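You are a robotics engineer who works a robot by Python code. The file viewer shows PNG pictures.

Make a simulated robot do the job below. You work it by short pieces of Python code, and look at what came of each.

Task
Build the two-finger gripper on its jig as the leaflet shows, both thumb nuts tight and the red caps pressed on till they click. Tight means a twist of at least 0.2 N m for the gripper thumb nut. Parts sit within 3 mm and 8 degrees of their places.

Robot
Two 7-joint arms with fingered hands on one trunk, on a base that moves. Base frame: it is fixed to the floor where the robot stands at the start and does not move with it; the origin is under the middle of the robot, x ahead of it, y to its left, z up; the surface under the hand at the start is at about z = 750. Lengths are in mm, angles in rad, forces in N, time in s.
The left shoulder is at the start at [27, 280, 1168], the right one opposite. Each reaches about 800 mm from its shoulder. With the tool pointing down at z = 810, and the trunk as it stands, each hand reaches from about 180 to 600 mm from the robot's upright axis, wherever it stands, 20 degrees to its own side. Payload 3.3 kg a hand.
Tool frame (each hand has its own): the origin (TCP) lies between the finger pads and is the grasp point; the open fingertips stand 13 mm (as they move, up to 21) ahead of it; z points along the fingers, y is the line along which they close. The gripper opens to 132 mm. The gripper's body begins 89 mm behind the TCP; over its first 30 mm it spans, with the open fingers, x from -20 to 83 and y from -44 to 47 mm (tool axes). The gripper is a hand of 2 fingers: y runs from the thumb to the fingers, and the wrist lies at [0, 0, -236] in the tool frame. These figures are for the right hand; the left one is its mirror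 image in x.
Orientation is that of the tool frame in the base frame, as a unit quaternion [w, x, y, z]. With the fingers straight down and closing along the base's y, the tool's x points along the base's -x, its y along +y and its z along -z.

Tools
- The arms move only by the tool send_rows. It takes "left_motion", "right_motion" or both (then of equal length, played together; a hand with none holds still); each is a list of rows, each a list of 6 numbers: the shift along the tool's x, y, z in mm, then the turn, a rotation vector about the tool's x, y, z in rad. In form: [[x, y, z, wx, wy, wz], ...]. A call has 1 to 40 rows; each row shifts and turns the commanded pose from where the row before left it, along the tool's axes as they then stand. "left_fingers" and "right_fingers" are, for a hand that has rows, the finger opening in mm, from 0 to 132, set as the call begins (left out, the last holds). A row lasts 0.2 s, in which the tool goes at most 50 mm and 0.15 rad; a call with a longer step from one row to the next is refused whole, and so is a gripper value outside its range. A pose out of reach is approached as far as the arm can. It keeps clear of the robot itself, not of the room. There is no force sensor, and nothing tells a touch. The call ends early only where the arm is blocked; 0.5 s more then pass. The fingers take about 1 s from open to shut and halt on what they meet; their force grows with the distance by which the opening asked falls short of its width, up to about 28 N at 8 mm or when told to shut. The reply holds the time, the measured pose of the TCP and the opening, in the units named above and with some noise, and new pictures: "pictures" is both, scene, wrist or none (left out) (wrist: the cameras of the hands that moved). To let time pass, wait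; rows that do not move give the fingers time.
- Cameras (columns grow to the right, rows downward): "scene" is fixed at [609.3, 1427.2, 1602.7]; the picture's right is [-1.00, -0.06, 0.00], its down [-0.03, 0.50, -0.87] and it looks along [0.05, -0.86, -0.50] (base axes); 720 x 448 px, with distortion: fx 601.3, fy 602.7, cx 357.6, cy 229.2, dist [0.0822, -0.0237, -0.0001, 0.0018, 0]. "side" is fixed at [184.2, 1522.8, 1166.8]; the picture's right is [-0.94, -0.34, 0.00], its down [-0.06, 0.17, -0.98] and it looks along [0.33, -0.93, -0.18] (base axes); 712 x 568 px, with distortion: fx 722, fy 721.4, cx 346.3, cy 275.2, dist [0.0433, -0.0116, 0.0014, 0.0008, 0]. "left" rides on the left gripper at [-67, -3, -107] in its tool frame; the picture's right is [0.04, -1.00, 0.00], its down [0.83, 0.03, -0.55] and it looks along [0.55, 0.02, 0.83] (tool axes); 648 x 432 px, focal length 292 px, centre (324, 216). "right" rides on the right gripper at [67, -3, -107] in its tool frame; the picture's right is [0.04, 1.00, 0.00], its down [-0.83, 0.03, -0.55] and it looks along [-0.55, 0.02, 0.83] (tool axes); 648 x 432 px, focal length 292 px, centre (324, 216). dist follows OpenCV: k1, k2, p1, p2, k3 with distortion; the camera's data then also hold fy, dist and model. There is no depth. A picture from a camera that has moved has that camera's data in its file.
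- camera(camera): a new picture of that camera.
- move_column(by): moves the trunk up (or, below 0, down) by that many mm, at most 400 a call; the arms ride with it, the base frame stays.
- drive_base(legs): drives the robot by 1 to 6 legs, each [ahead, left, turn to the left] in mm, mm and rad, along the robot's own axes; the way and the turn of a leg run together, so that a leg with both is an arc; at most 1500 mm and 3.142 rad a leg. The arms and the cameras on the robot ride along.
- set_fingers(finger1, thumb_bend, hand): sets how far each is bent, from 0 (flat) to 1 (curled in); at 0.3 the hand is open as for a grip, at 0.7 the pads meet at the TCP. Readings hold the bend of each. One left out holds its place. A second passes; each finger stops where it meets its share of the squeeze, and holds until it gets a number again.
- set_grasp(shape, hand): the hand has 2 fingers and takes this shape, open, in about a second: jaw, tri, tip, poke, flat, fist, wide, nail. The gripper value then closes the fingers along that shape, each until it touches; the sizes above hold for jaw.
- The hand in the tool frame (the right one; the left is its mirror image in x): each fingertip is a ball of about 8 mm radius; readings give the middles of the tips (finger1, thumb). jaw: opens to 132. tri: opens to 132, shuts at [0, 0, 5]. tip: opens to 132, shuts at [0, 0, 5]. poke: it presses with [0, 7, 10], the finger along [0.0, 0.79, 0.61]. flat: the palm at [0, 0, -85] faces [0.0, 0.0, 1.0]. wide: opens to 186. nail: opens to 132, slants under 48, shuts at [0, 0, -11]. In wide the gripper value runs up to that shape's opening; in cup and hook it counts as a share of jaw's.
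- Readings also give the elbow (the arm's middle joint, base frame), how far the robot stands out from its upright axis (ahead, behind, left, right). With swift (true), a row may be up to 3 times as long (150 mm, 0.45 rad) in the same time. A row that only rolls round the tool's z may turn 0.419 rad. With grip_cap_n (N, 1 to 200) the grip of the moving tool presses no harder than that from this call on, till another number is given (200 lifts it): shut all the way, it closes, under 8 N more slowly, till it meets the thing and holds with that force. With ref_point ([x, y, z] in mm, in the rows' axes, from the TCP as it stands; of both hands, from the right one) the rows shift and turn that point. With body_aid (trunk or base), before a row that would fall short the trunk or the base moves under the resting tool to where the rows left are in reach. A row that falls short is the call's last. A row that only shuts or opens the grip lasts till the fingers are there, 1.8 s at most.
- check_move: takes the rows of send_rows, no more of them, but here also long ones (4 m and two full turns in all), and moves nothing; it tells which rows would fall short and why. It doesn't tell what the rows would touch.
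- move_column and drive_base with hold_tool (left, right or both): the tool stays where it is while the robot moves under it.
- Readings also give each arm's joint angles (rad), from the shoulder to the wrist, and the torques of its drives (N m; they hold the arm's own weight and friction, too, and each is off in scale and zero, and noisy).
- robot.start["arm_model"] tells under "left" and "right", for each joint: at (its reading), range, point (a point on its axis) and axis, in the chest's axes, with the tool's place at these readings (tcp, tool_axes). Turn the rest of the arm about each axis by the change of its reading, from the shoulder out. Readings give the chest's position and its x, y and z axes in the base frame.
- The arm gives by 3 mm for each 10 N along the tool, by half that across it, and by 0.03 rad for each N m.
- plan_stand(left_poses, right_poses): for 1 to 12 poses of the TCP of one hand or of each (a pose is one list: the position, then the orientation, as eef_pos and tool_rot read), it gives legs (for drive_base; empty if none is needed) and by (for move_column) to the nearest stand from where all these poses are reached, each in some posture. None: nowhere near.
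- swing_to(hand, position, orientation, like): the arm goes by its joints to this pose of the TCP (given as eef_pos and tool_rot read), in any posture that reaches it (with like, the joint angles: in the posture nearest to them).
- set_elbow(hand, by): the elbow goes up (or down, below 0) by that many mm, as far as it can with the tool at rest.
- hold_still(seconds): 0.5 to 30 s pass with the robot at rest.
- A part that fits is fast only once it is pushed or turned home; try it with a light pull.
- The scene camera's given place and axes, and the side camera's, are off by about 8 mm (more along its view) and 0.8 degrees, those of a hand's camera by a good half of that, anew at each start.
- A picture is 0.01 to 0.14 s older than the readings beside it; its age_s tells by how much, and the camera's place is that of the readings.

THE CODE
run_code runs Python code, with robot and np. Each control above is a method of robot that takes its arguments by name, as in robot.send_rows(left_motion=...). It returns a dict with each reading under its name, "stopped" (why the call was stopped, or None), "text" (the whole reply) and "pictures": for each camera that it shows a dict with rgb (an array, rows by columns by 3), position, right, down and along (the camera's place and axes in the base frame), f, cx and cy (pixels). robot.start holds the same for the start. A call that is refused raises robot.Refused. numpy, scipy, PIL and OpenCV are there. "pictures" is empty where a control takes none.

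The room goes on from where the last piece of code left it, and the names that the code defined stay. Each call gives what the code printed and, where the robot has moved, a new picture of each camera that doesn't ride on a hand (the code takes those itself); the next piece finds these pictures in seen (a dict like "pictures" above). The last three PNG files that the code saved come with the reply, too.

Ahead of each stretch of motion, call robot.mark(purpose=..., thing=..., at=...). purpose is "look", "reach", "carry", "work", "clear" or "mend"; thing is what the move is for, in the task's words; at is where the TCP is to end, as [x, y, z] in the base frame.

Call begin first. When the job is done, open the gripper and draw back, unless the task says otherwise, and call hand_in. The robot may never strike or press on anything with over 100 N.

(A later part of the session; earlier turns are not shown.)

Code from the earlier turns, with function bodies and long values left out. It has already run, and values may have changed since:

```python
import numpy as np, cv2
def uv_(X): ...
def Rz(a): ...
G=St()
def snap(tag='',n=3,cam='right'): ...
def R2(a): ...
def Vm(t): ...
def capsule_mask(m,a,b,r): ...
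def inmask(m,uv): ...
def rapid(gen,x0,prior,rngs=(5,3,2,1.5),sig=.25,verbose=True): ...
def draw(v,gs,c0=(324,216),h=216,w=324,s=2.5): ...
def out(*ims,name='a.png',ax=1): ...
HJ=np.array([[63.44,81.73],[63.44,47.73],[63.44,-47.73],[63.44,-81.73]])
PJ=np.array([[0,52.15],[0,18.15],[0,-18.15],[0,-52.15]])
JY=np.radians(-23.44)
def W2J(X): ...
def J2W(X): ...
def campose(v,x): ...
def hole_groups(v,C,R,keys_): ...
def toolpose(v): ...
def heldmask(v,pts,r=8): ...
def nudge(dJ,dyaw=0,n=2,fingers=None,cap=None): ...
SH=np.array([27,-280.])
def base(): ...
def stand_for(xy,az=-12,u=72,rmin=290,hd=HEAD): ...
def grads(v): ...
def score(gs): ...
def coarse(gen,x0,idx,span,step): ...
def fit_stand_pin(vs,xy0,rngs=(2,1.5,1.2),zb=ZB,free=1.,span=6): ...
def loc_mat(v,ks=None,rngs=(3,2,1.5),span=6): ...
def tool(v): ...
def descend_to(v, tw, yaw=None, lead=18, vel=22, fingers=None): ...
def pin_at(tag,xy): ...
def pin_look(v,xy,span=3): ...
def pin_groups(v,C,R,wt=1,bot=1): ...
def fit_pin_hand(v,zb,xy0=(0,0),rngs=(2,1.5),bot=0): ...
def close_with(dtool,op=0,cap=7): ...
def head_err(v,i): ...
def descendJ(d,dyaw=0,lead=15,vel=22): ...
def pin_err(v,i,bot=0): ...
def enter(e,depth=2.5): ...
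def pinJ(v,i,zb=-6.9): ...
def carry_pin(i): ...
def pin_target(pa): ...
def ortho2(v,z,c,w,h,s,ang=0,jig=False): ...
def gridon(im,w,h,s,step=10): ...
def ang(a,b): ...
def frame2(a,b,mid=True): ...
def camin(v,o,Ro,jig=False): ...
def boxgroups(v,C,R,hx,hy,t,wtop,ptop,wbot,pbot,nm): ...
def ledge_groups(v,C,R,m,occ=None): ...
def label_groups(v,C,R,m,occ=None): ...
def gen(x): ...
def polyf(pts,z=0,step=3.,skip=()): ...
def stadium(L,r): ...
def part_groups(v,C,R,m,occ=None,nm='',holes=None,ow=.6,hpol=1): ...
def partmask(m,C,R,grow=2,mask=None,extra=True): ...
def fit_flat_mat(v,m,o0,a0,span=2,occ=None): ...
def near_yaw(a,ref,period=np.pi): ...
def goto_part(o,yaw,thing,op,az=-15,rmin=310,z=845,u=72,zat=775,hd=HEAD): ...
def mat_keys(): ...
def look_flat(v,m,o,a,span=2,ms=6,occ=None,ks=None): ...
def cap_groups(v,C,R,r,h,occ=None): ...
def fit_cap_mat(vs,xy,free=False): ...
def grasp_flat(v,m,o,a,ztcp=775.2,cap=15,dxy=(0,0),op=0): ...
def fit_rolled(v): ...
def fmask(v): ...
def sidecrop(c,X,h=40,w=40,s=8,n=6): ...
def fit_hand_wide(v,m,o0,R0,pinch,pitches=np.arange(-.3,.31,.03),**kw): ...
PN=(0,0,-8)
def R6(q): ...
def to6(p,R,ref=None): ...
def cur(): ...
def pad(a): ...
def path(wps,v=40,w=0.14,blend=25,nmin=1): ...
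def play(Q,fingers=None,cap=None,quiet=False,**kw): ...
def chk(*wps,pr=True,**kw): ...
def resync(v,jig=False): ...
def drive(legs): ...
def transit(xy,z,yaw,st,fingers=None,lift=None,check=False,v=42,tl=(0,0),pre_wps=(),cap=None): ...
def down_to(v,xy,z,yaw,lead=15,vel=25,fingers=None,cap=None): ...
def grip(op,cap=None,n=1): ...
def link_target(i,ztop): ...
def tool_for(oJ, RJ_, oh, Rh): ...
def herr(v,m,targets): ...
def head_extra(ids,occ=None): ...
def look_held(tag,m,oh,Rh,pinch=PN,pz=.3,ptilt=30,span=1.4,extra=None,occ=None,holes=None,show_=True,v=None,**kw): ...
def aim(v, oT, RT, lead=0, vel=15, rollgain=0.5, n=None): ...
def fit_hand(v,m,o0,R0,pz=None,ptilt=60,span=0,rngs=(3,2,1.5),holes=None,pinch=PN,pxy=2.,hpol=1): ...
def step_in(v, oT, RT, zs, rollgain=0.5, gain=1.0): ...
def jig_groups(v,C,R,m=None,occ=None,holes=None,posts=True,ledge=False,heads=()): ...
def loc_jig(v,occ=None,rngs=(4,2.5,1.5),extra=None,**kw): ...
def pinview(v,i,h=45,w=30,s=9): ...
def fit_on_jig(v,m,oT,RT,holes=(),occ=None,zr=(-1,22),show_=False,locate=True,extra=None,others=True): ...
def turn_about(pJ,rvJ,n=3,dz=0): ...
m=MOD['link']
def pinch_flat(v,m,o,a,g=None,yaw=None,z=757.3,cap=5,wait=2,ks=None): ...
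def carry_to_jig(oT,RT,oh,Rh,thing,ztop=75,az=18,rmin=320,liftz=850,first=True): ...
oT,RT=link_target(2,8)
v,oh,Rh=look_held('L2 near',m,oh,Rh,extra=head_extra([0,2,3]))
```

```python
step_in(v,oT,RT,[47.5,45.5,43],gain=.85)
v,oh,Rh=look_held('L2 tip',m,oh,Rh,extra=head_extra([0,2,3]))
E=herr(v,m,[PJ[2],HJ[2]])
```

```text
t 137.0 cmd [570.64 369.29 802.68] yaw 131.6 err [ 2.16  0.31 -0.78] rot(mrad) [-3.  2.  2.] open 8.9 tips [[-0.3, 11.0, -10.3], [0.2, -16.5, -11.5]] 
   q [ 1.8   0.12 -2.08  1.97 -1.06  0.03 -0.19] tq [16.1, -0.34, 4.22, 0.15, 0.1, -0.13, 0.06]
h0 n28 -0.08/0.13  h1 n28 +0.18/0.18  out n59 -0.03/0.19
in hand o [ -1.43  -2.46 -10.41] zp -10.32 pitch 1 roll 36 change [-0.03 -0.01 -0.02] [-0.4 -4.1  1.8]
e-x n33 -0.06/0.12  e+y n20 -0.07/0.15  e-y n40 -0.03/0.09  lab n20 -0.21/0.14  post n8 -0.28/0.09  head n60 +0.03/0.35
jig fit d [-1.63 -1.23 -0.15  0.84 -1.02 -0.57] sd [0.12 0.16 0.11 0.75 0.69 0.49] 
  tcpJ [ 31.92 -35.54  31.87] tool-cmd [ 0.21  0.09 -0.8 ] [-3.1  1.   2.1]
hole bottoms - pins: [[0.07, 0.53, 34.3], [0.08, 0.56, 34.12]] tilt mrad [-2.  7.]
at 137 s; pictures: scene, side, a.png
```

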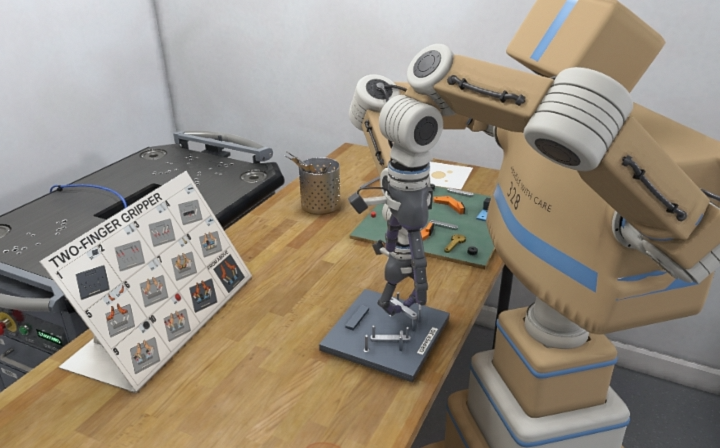

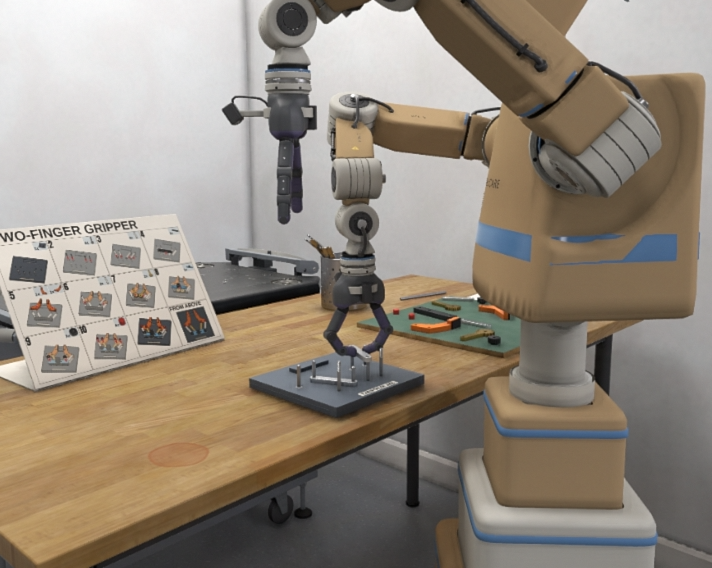

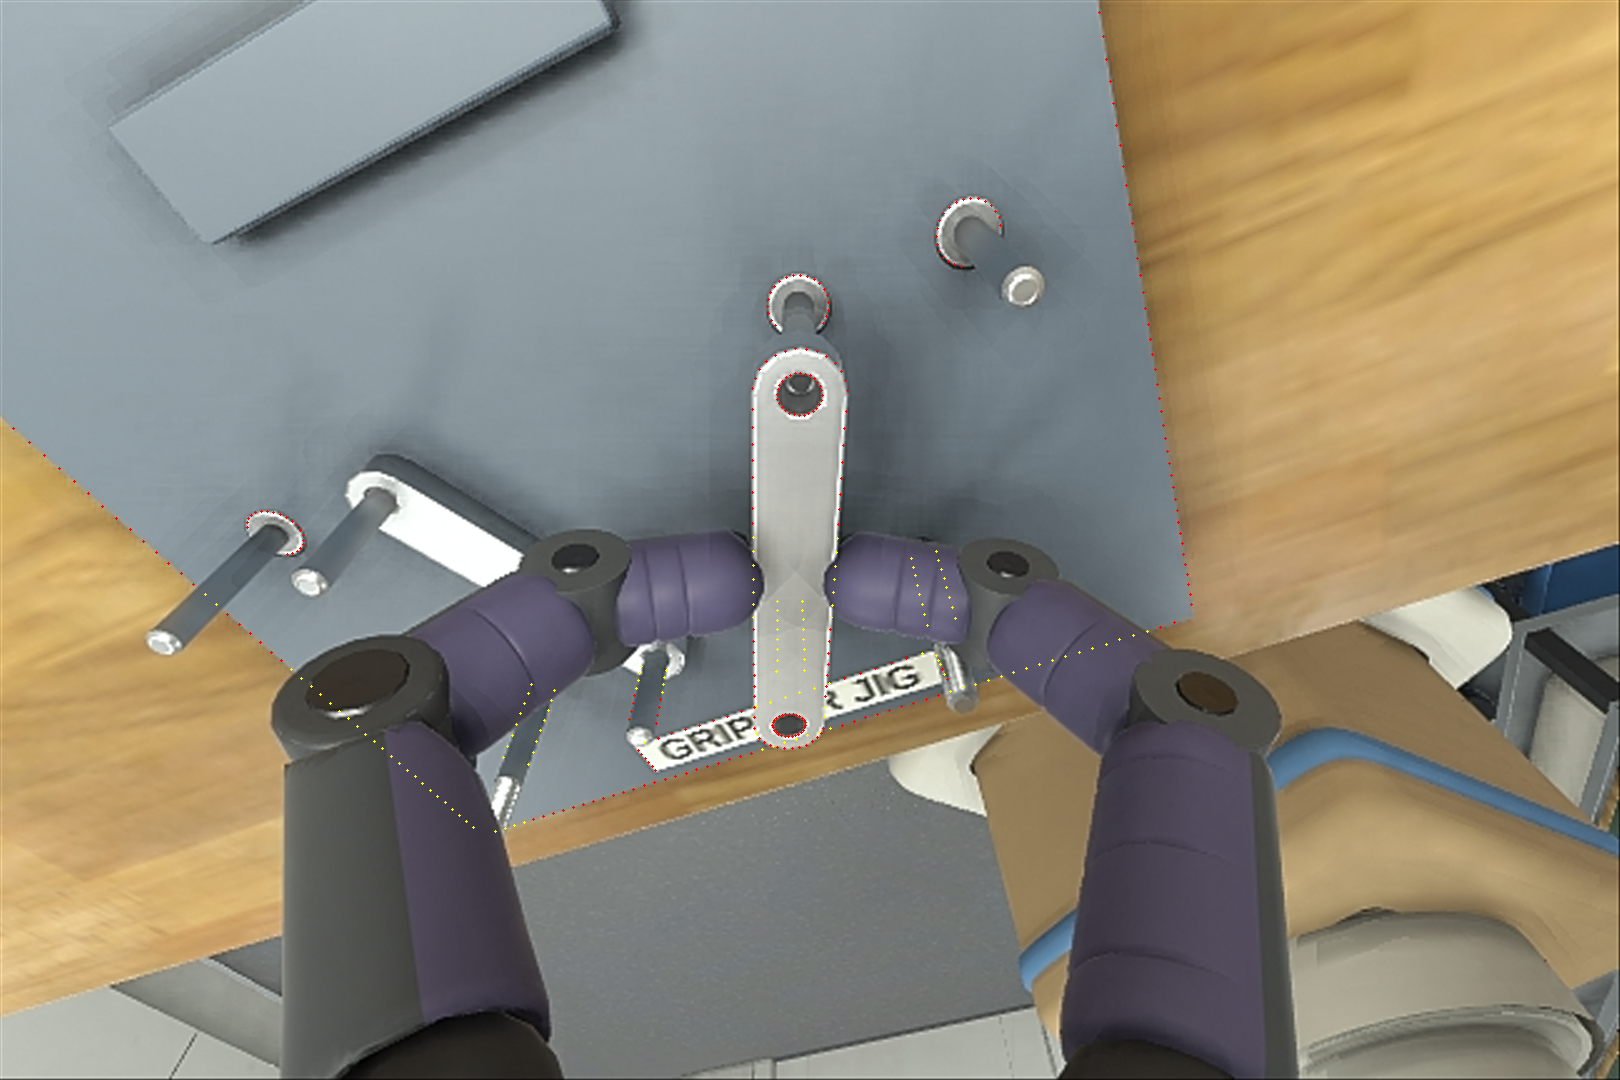

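```python
step_in(v,oT,RT,[40.5,38,35,32],gain=.5,rollgain=.3)
v,oh,Rh=look_held('L2 on',m,oh,Rh,extra=head_extra([0,3]),holes=[],ptilt=60)
E=herr(v,m,[PJ[2],HJ[2]])
```

```text
t 138.1 cmd [570.71 369.15 791.67] yaw 131.7 err [0.39 0.35 0.03] rot(mrad) [3. 2. 0.] open 8.9 tips [[-0.3, 11.0, -10.3], [0.2, -16.5, -11.5]] 
   q [ 1.77  0.11 -2.09  1.96 -1.05  0.   -0.2 ] tq [16.38, -0.06, 3.69, 0.69, -0.35, -0.18, 0.03]
out n55 +0.02/0.29
in hand o [-1.54 -2.49 -9.83] zp -9.82 pitch 5 roll -1 change [-0.13  0.06  0.5 ] [-36.3  -4.5   2.3]
e-x n37 -0.06/0.12  e+y n17 -0.03/0.12  e-y n40 -0.03/0.08  lab n21 -0.28/0.26  post n10 -0.17/0.24  head n40 -0.16/0.49
jig fit d [-0.45 -1.72  0.26  1.66 -1.4  -1.94] sd [0.12 0.18 0.13 0.88 0.73 0.54] 
  tcpJ [ 31.99 -36.44  21.73] tool-cmd [-0.15 -0.62  0.06] [ 3.4 -0.4 -0.8]
hole bottoms - pins: [[-0.05, -0.44, 23.77], [-0.15, -0.64, 23.22]] tilt mrad [ -8. -29.]
at 138 s; pictures: scene, side, a.png
```

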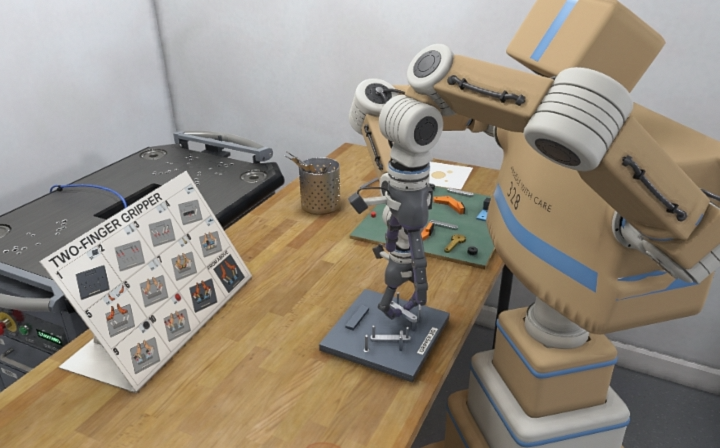

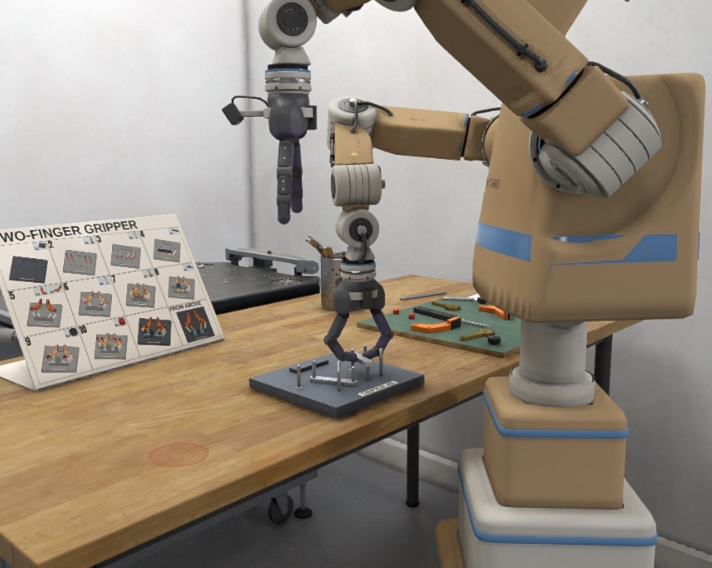

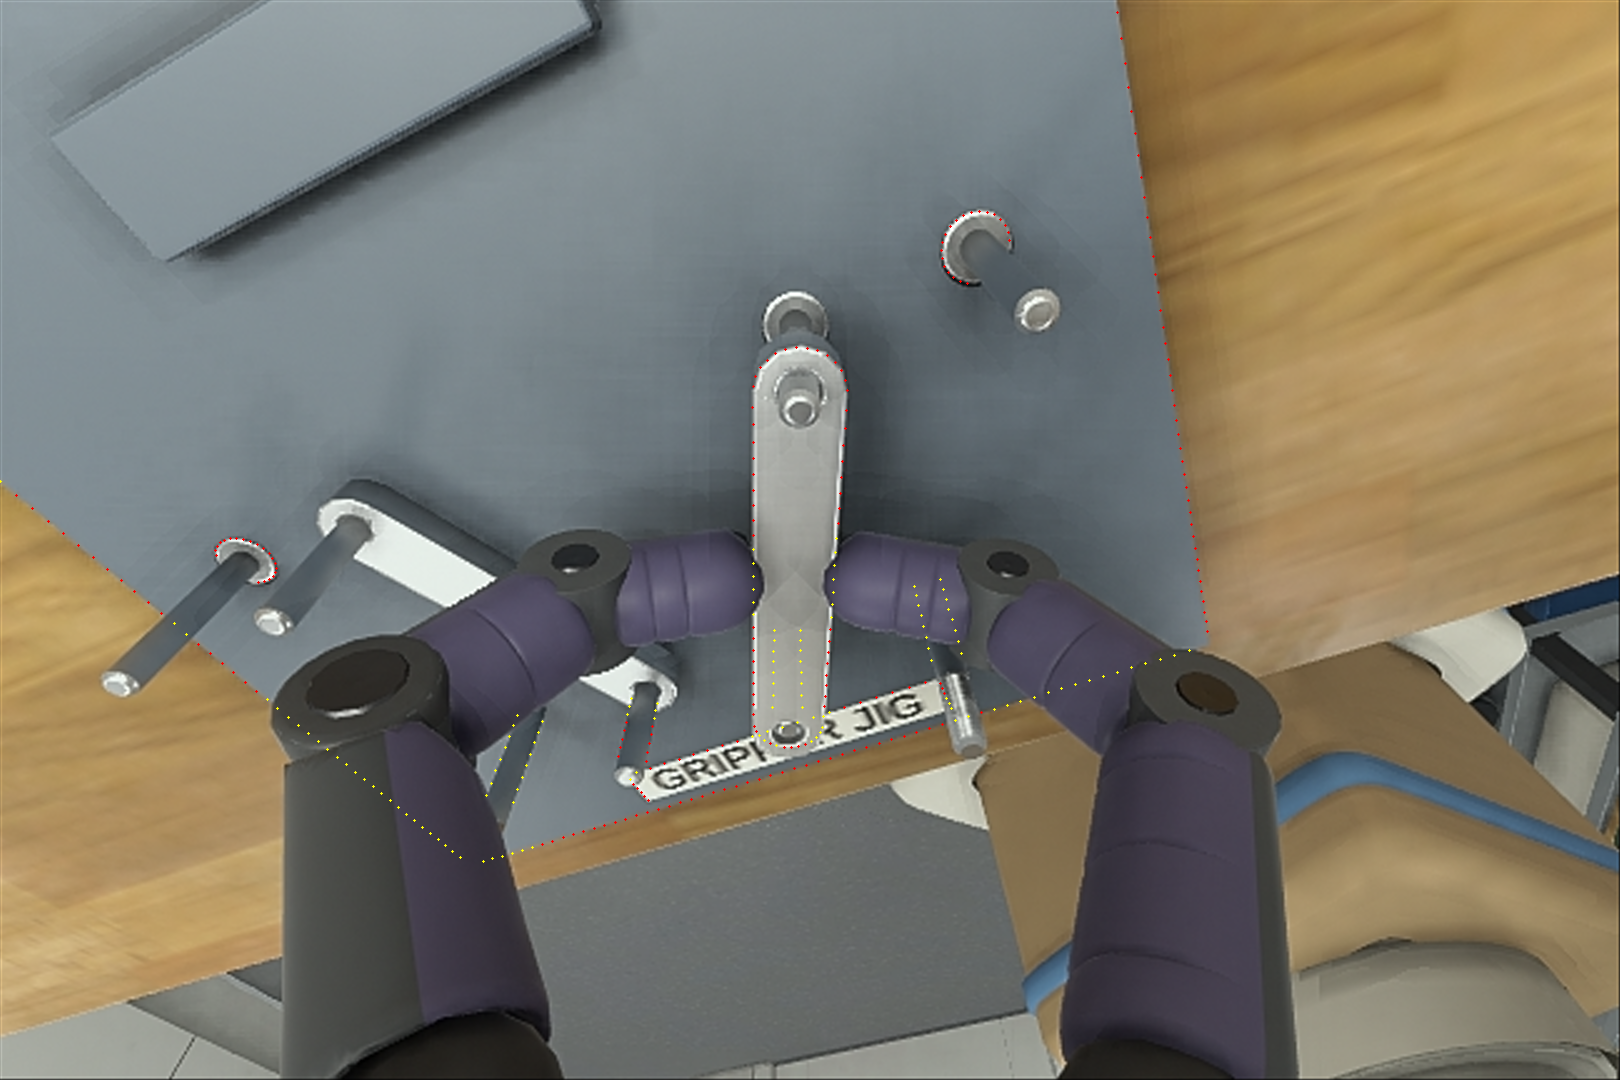

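```python
def slide(dz,dxy=(0,0),n=3,fingers=None):
    s=cur(); d=Rz(JY)@np.r_[dxy,0]
    w=np.minimum(1,np.minimum((np.arange(n)+1)/1.5,(n-np.arange(n))/1.5)); w=np.cumsum(w)/w.sum()
    return play([s+np.r_[d[:2],dz*k,0,0,0] for k in w],fingers=fingers)
slide(-12,(0.05,.3))
v,oh,Rh=look_held('L2 slide',m,oh,Rh,extra=head_extra([0,3]),holes=[],ptilt=60)
E=herr(v,m,[PJ[2],HJ[2]])
```

```text
t 139.0 cmd [570.88 369.4  779.67] yaw 131.7 err [ 1.02 -0.4   0.23] rot(mrad) [5. 1. 2.] open 9.1 tips [[0.0, 9.2, -11.8], [-0.2, -15.2, -10.7]] 
   q [ 1.74  0.1  -2.11  1.93 -1.04 -0.02 -0.22] tq [16.6, -0.4, 3.84, 0.83, -0.33, -0.22, 0.05]
out n55 +0.02/0.24
in hand o [ -2.22  -2.78 -10.2 ] zp -10.02 pitch 88 roll -7 change [-0.78 -0.31 -0.26] [ -5.1 -82.3 -18.3]
e-x n35 -0.06/0.15  e+y n16 -0.05/0.08  e-y n40 -0.07/0.09  lab n23 -0.23/0.21  post n12 -0.24/0.36  head n38 -0.15/0.42
jig fit d [-0.9  -0.97  0.12  0.62 -0.69 -1.82] sd [0.11 0.16 0.12 0.78 0.7  0.52] 
  tcpJ [ 32.06 -36.12  10.08] tool-cmd [-0.13 -0.61  0.4 ] [ 3.3  0.2 -0.6]
hole bottoms - pins: [[-1.19, 0.11, 15.41], [-1.07, 1.04, 9.05]] tilt mrad [-91. -34.]
at 139 s; pictures: scene, side, a.png
```

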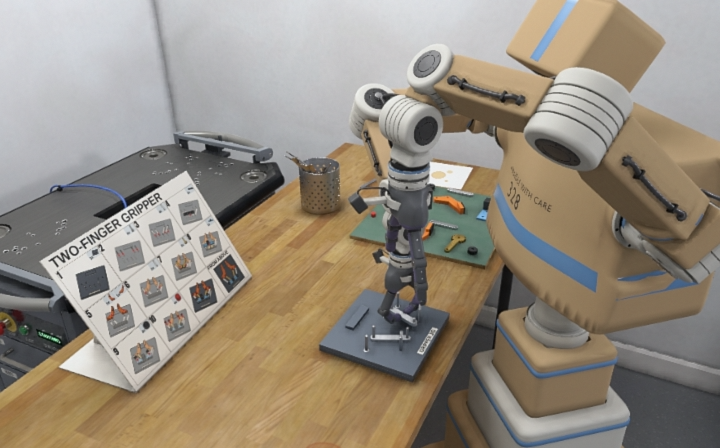

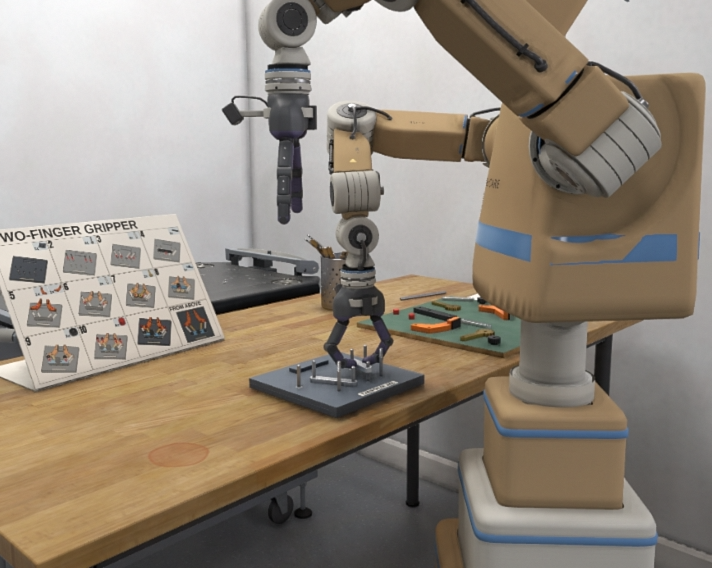

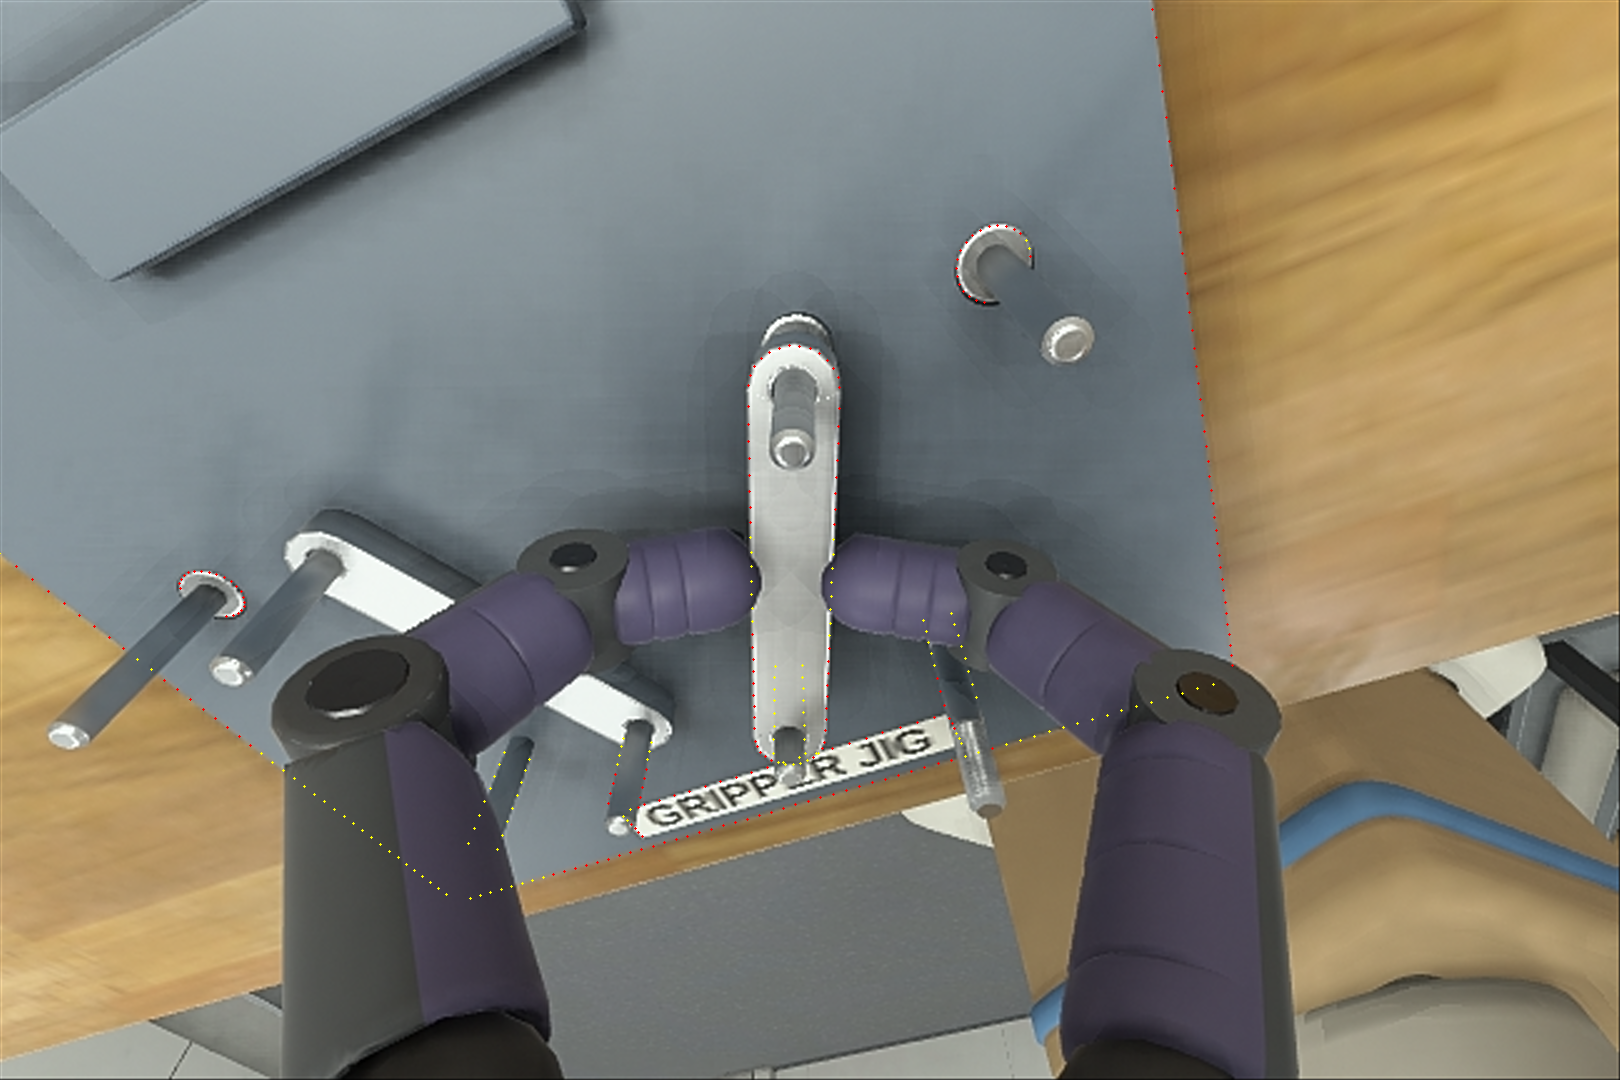

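```python
robot.mark(purpose='mend',thing='link',at=(G.p+[0,0,3]).tolist())
slide(3.3,(0.2,0),n=2)
v,oh,Rh=look_held('L2 level',m,oh,Rh,extra=head_extra([0,3]),holes=[],ptilt=90)
E=herr(v,m,[PJ[2],HJ[2]])
```

```text
t 139.8 cmd [571.06 369.32 782.97] yaw 131.7 err [ 1.84  1.58 -1.87] rot(mrad) [5. 1. 0.] open 9.2 tips [[0.0, 9.2, -11.8], [0.0, -16.6, -11.2]] 
   q [ 1.75  0.1  -2.1   1.94 -1.04 -0.01 -0.21] tq [16.79, -0.42, 4.34, 0.68, 0.03, -0.05, 0.03]
out n53 -0.07/0.25
in hand o [ -2.31  -3.02 -10.02] zp -9.88 pitch 66 roll -3 change [-0.04 -0.25  0.14] [ 3.5 21.4 -1.5]
e-x n36 -0.08/0.13  e+y n16 -0.04/0.11  e-y n39 -0.05/0.09  lab n21 -0.24/0.11  post n12 -0.35/0.47  head n38 -0.23/0.31
jig fit d [-1.39 -2.61  1.11  0.81 -1.65 -1.93] sd [0.11 0.17 0.12 0.82 0.7  0.53] 
  tcpJ [ 31.73 -35.9   12.56] tool-cmd [-0.53 -0.19 -0.42] [ 3.7 -1.  -1. ]
hole bottoms - pins: [[-1.43, 0.5, 16.93], [-1.14, 1.51, 12.1]] tilt mrad [-69. -30.]
at 140 s; pictures: scene, side, a.png
```

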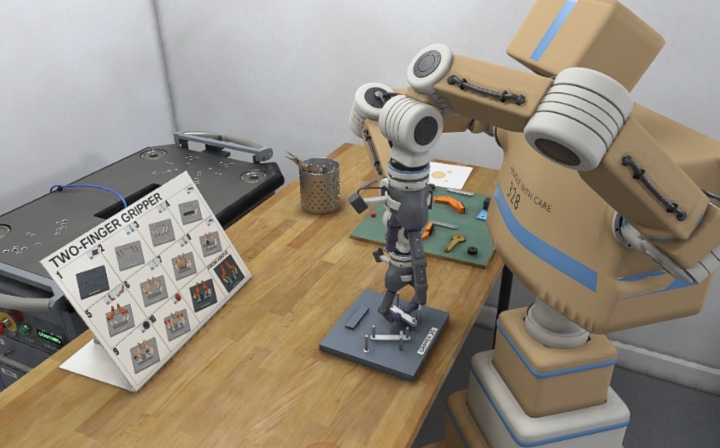

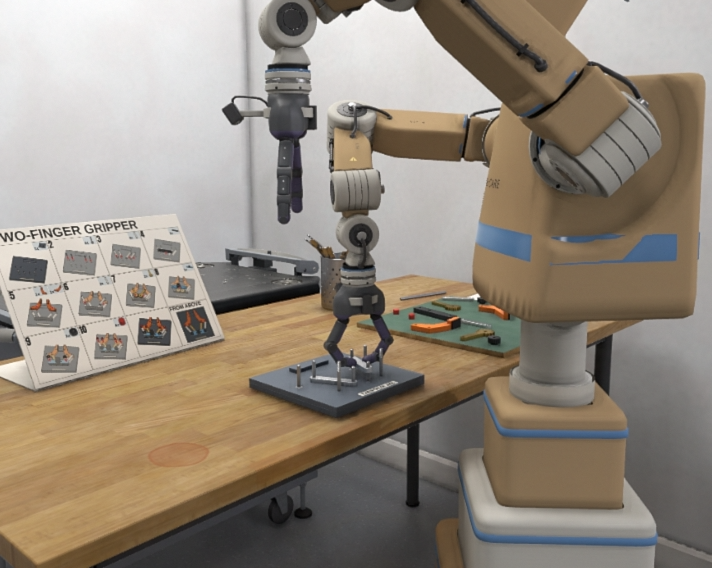

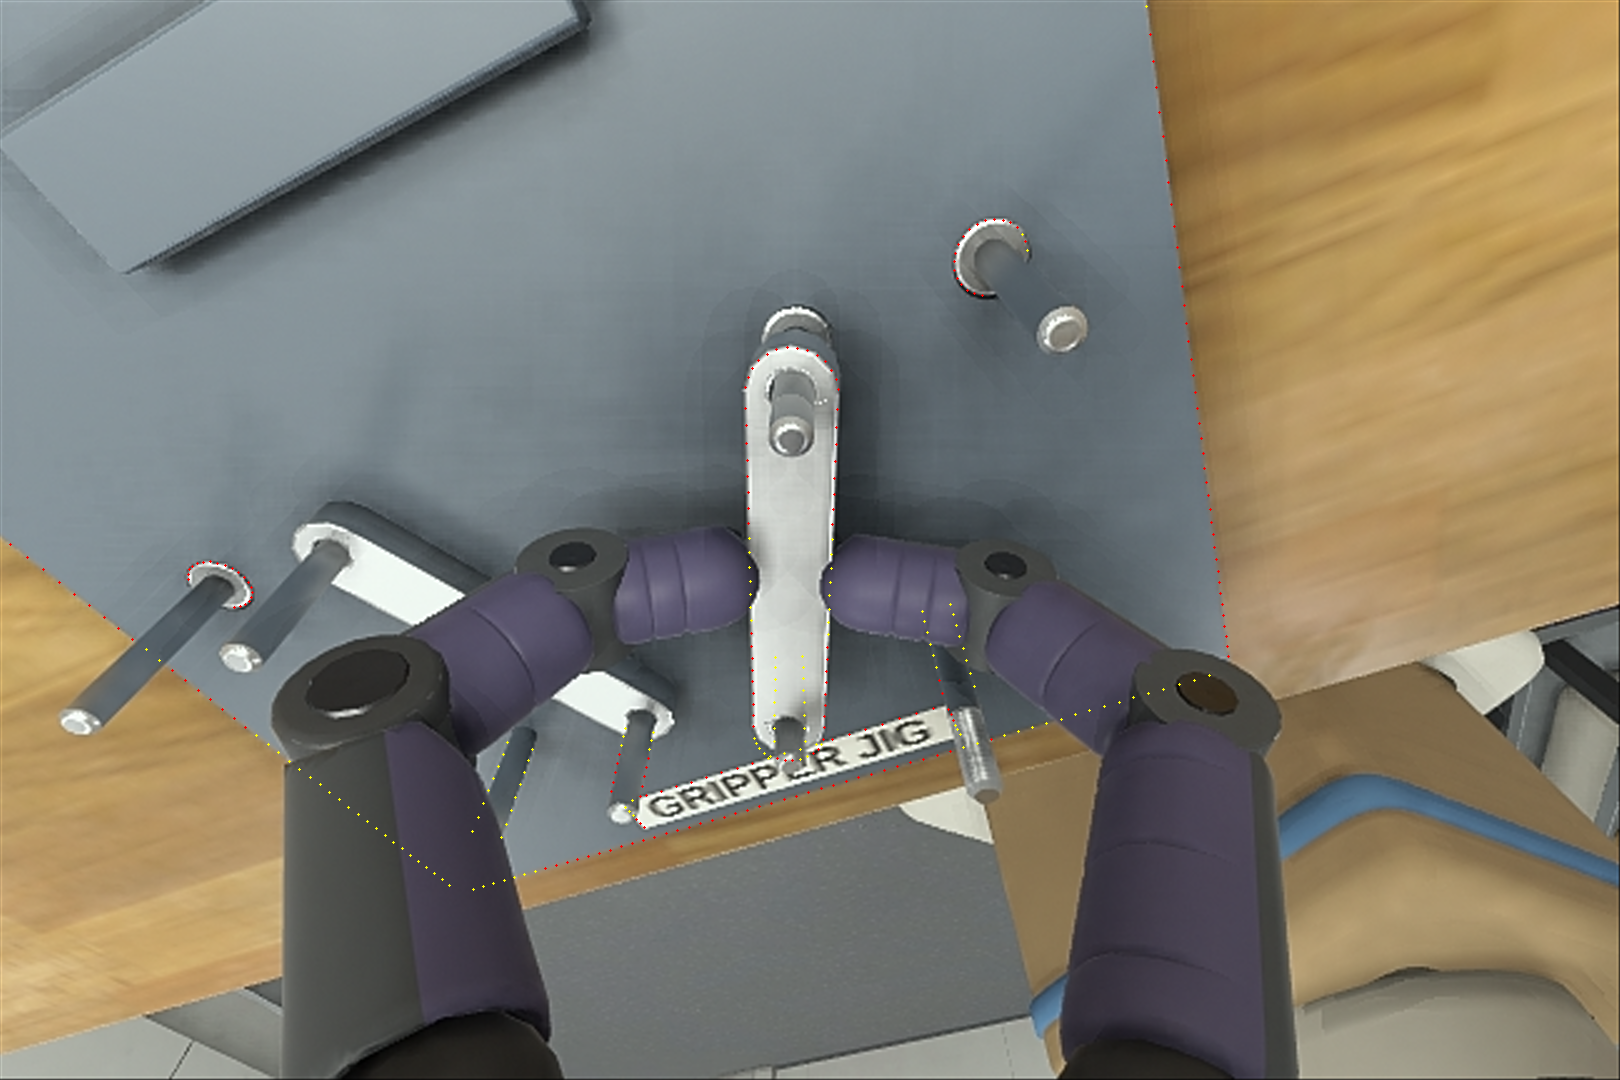

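```python
o0,R0=G.views[-4]['part']
oh,Rh=fit_hand_wide(v,m,o0,R0,PN,pitches=np.arange(-.09,.1,.015),holes=[])
out(draw(v,v['pgs'],c0=(318,220),h=100,w=60,s=5))
```

```text
coarse 57.4132207347256 -0.015 [ 0.   -0.7  -1.34]
out n57 -0.00/0.31
in hand o [-1.94 -3.01 -9.8 ] zp -9.80 pitch 29 roll -20 change [-0.52  0.25  0.47] [-54.9 -12.5  -5.6]
at 140 s; pictures: a.png
```

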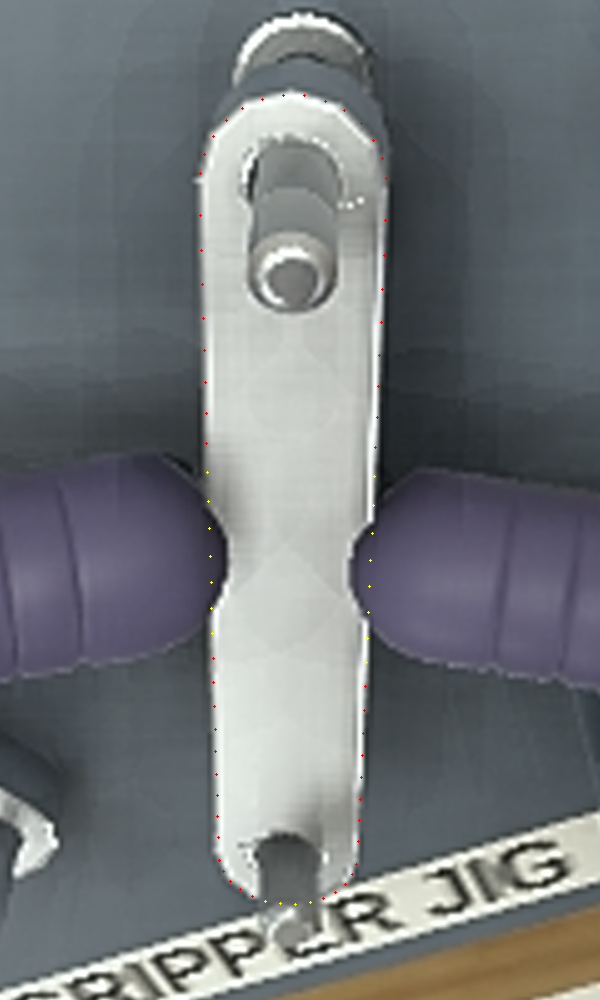

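```python
robot.mark(purpose='clear',thing='link',at=(G.p+[0,0,65]).tolist())
grip(23,5)
vr=snap('L2 released'); G.postz[2]=8
o_,R_=fit_on_jig(vr,m,oT,RT,extra=head_extra([0,3]))
```

```text
t 140.9 cmd [571.06 369.32 782.97] yaw 131.7 err [ 1.84  1.78 -1.77] rot(mrad) [5. 1. 0.] open 22.9 tips [[0.1, 19.3, -11.0], [0.8, -21.1, -12.5]] 
   q [ 1.75  0.1  -2.1   1.94 -1.04 -0.01 -0.21] tq [15.97, -0.38, 3.85, 0.89, -0.01, 0.02, 0.02]
e-x n41 -0.06/0.15  e+y n13 -0.03/0.06  e-y n38 -0.08/0.08  lab n25 -0.30/0.22  post n26 -0.07/0.38  head n40 -0.10/0.43
jig fit d [-1.35 -2.64  1.11  0.85 -1.34 -1.9 ] sd [0.11 0.15 0.11 0.73 0.67 0.53] 
  tcpJ [ 31.66 -35.76  12.67] tool-cmd [-0.54 -0.03 -0.3 ] [ 3.9 -0.6 -1. ]
out n72 -0.06/0.16
on jig: dz -0.02 pitch -6 roll -8 mrad; holes dz [np.float64(-0.24), np.float64(0.2)] sd [0.27 0.46 1.69]
at 141 s; pictures: scene, side, a.png
```

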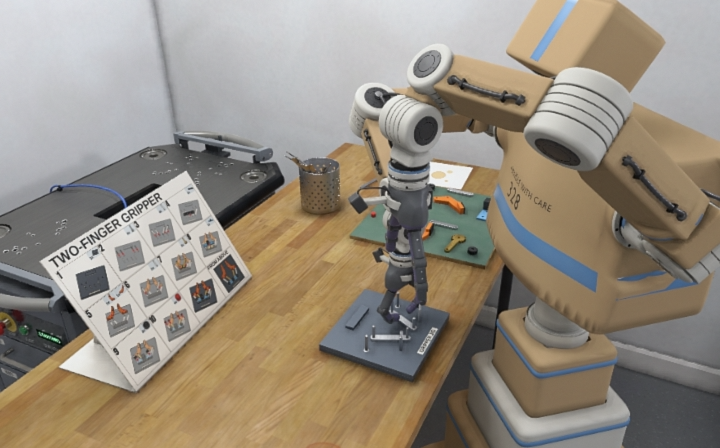

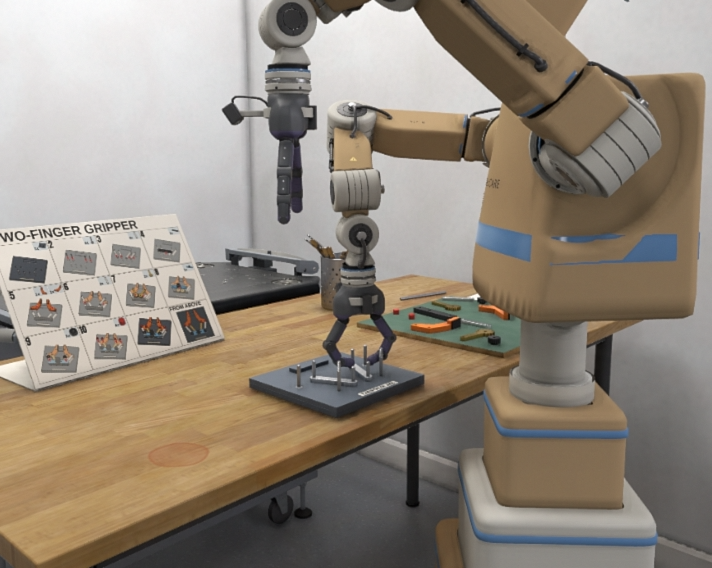

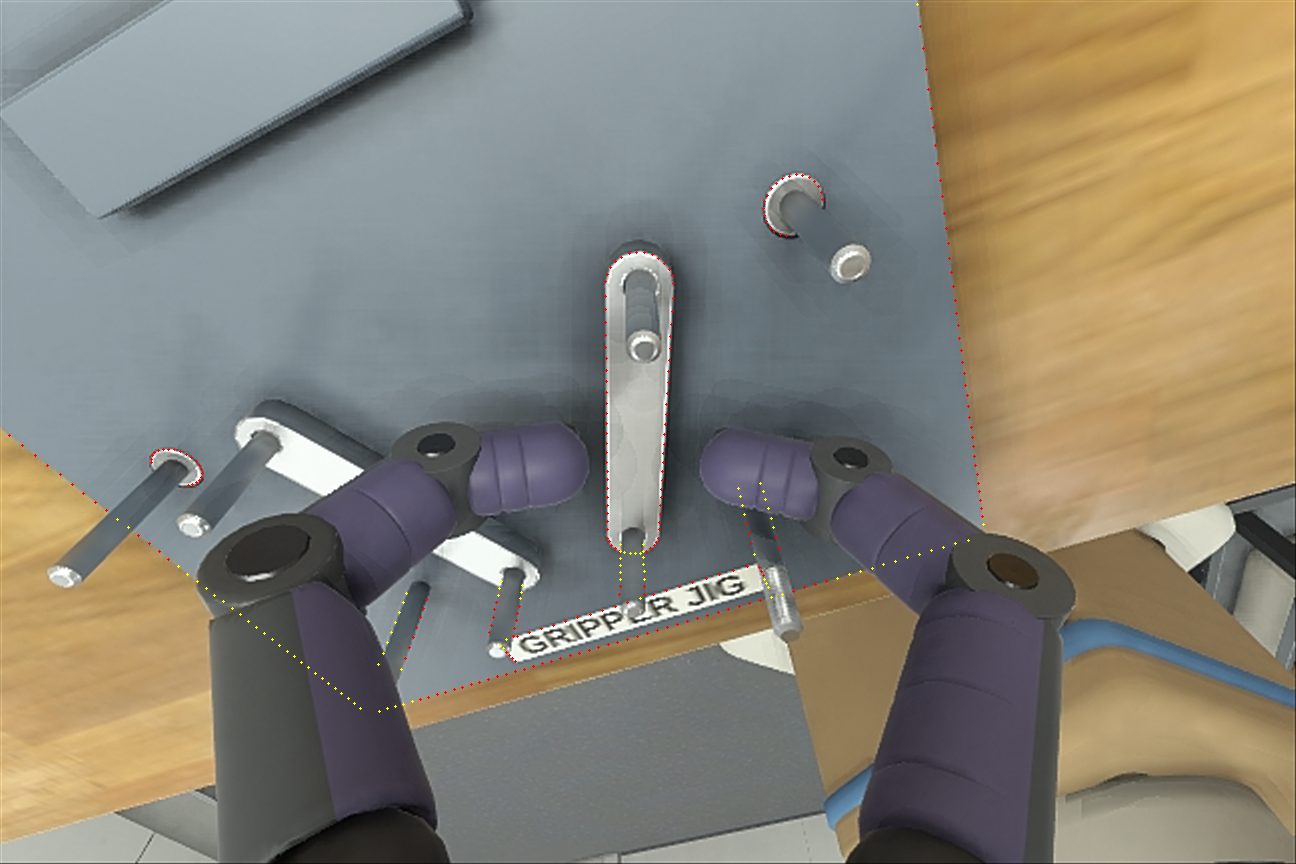

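```python
G.placed.append((m,oT,RT)); resync(vr,True)
for k in ['L5','L4','L6','L3']:
    o,_=frame2(k+'a',k+'b')
    for az in (-15,-25,0):
        st,r_,az_=stand_for(o,az=az,rmin=310); print(k,az,st.round(1),round(r_),round(az_),uv_(st[:2]).round(0), 'part uv',uv_(o[:2]).round(0))
print(SH)
```

```text
L5 -15 [ 45.7 -75.8   0.3] 384 -15 [ 72. -52.] part uv [621. -79.]
L5 -25 [ 73.1 -12.2   0.3] 359 -25 [72. 18.] part uv [621. -79.]
L5 0 [  -6.2 -196.3    0.3] 456 0 [  72. -183.] part uv [621. -79.]
L4 -15 [   4.7 -171.1    0.3] 310 12 [  72. -155.] part uv [ 462. -102.]
L4 -25 [   4.7 -171.1    0.3] 310 12 [  72. -155.] part uv [ 462. -102.]
L4 0 [   4.7 -171.1    0.3] 310 12 [  72. -155.] part uv [ 462. -102.]
L6 -15 [  19.  -138.     0.3] 310 42 [  72. -119.] part uv [312.  -6.]
L6 -25 [  19.  -138.     0.3] 310 42 [  72. -119.] part uv [312.  -6.]
L6 0 [  19.  -138.     0.3] 310 42 [  72. -119.] part uv [312.  -6.]
L3 -15 [84.2 13.4  0.3] 310 17 [72. 46.] part uv [441. 114.]
L3 -25 [84.2 13.4  0.3] 310 17 [72. 46.] part uv [441. 114.]
L3 0 [84.2 13.4  0.3] 310 17 [72. 46.] part uv [441. 114.]
[  27. -280.]
at 141 s; pictures: none, as the robot has not moved
```

```python
o,Ro=frame2('L5a','L5b'); a=ang('L5a','L5b'); yaw=near_yaw(a,np.radians(170)); print(o,np.degrees(yaw))
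r=goto_part(o,yaw,'link',24,az=-23,zat=758)
v=snap('above L5')
o,a=look_flat(v,m,o,a)
```

```text
[ 539.04 -318.24  769.28] 188.08116283771147
stand [ 67.92 -24.32   0.3 ] r 363 az -23 [72.    4.53]
base [ 72.9  -18.     0.31] None
t 146.8 cmd [ 545.  -310.5  845. ] yaw 188.3 err [-2.  -0.4 -0.5] rot(mrad) [-0.  6.  0.] open 24.4 tips [[-0.8, 20.1, -11.0], [0.8, -21.1, -12.5]] 
   q [ 2.    1.01 -2.22  1.81 -1.22  0.13 -2.23] tq [14.38, -3.43, 4.49, -0.07, 0.14, -0.04, 0.01]
B3 n24 -0.08/0.13  G2a n24 -0.21/0.54  G2b n24 -0.04/0.30  L4a n24 -0.12/0.23  L4b n24 -0.17/0.15  L5a n24 -0.18/0.31  L5b n24 +0.07/0.87  L6a n7 -0.16/0.01
mat fit d [ 2.7   0.82 -0.32  4.24  2.7   1.53] sd [0.08 0.12 0.1  0.54 0.38 0.25] 
  tool-cmd [ 0.52  0.9  -0.18] [3.5 7.4 1.9]
h0 n28 -0.10/0.13  h1 n28 +0.04/0.17  out n76 +0.01/0.21
part [ 539.36 -318.43  769.28] ang 8.06 in tool [-6.87  8.19 75.56] dyaw -0.30 tcp [ 545.52 -309.59  844.82]
at 147 s; pictures: scene, side, a.png
```

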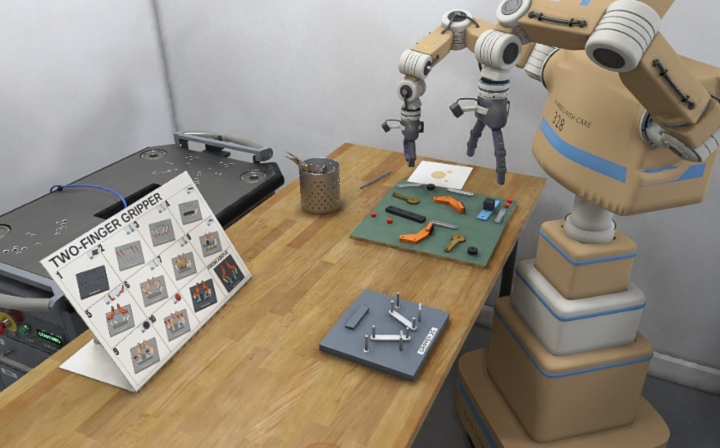

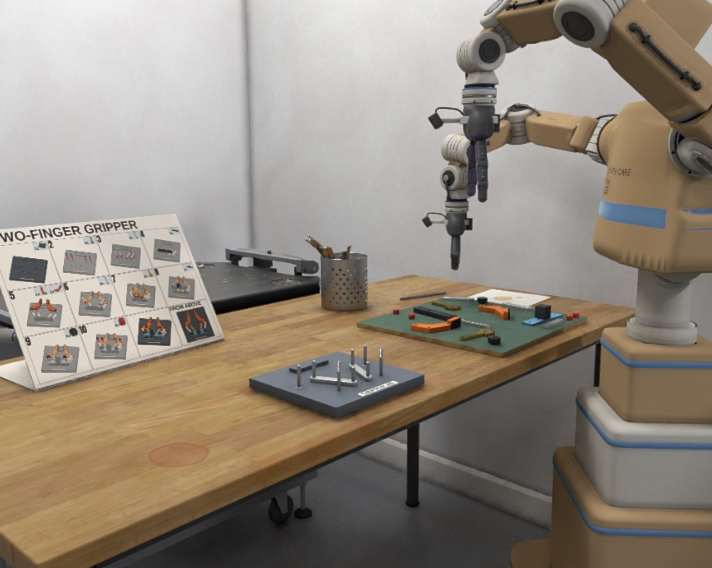

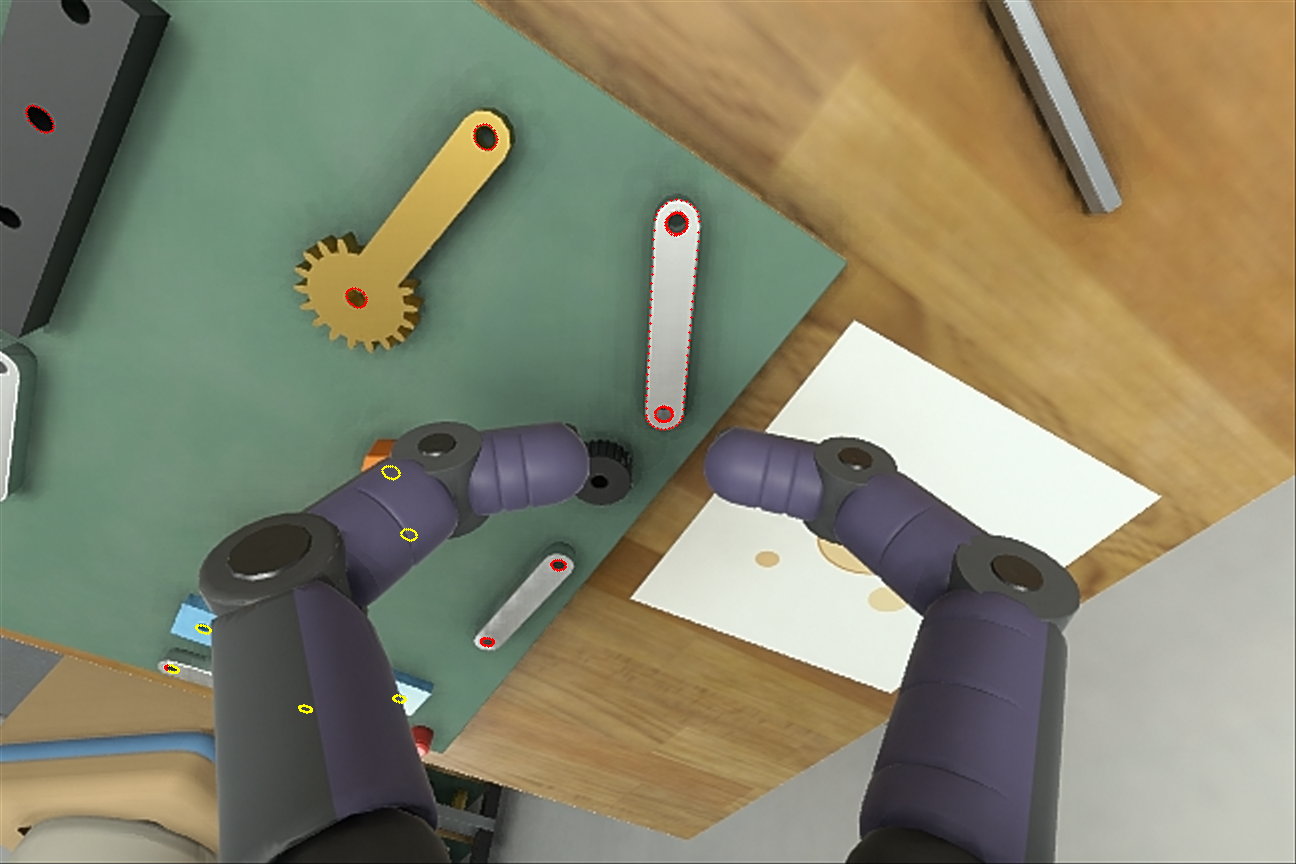

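```python
yaw=near_yaw(a,G.yaw)
down_to(v,o,770,yaw)
v=snap('L5 low'); o,a=look_flat(v,m,o,a,ms=3)
```

```text
t 149.0 cmd [ 539.36 -318.43  770.  ] yaw 188.1 err [-2.36 -0.77 -0.4 ] rot(mrad) [2. 0. 5.] open 24.4 tips [[-0.8, 20.1, -11.0], [0.8, -21.1, -12.5]] 
   q [ 1.77  1.03 -2.2   1.75 -1.07 -0.   -2.29] tq [14.42, -1.83, 4.15, -0.42, -0.03, 0.04, 0.0]
G2a n24 -0.10/0.19  G2b n24 -0.12/0.23  L4b n24 -0.25/0.64  L5a n24 -0.07/0.27  L5b n24 -0.06/1.07  L6a n20 +0.00/0.37  V1 n24 -0.10/0.91
mat fit d [ 2.11  1.51 -0.77 -0.54  7.62 -0.6 ] sd [0.05 0.07 0.06 0.45 0.37 0.25] 
  tool-cmd [-0.93  0.87 -0.05] [0.9 6.8 3.9]
h0 n28 -0.20/0.15  h1 n28 +0.09/0.16  out n76 +0.06/0.19
part [ 539.34 -318.28  769.28] ang 7.97 in tool [0.81 0.85 0.66] dyaw -0.32 tcp [ 538.43 -317.56  769.95]
at 149 s; pictures: scene, side, a.png
```

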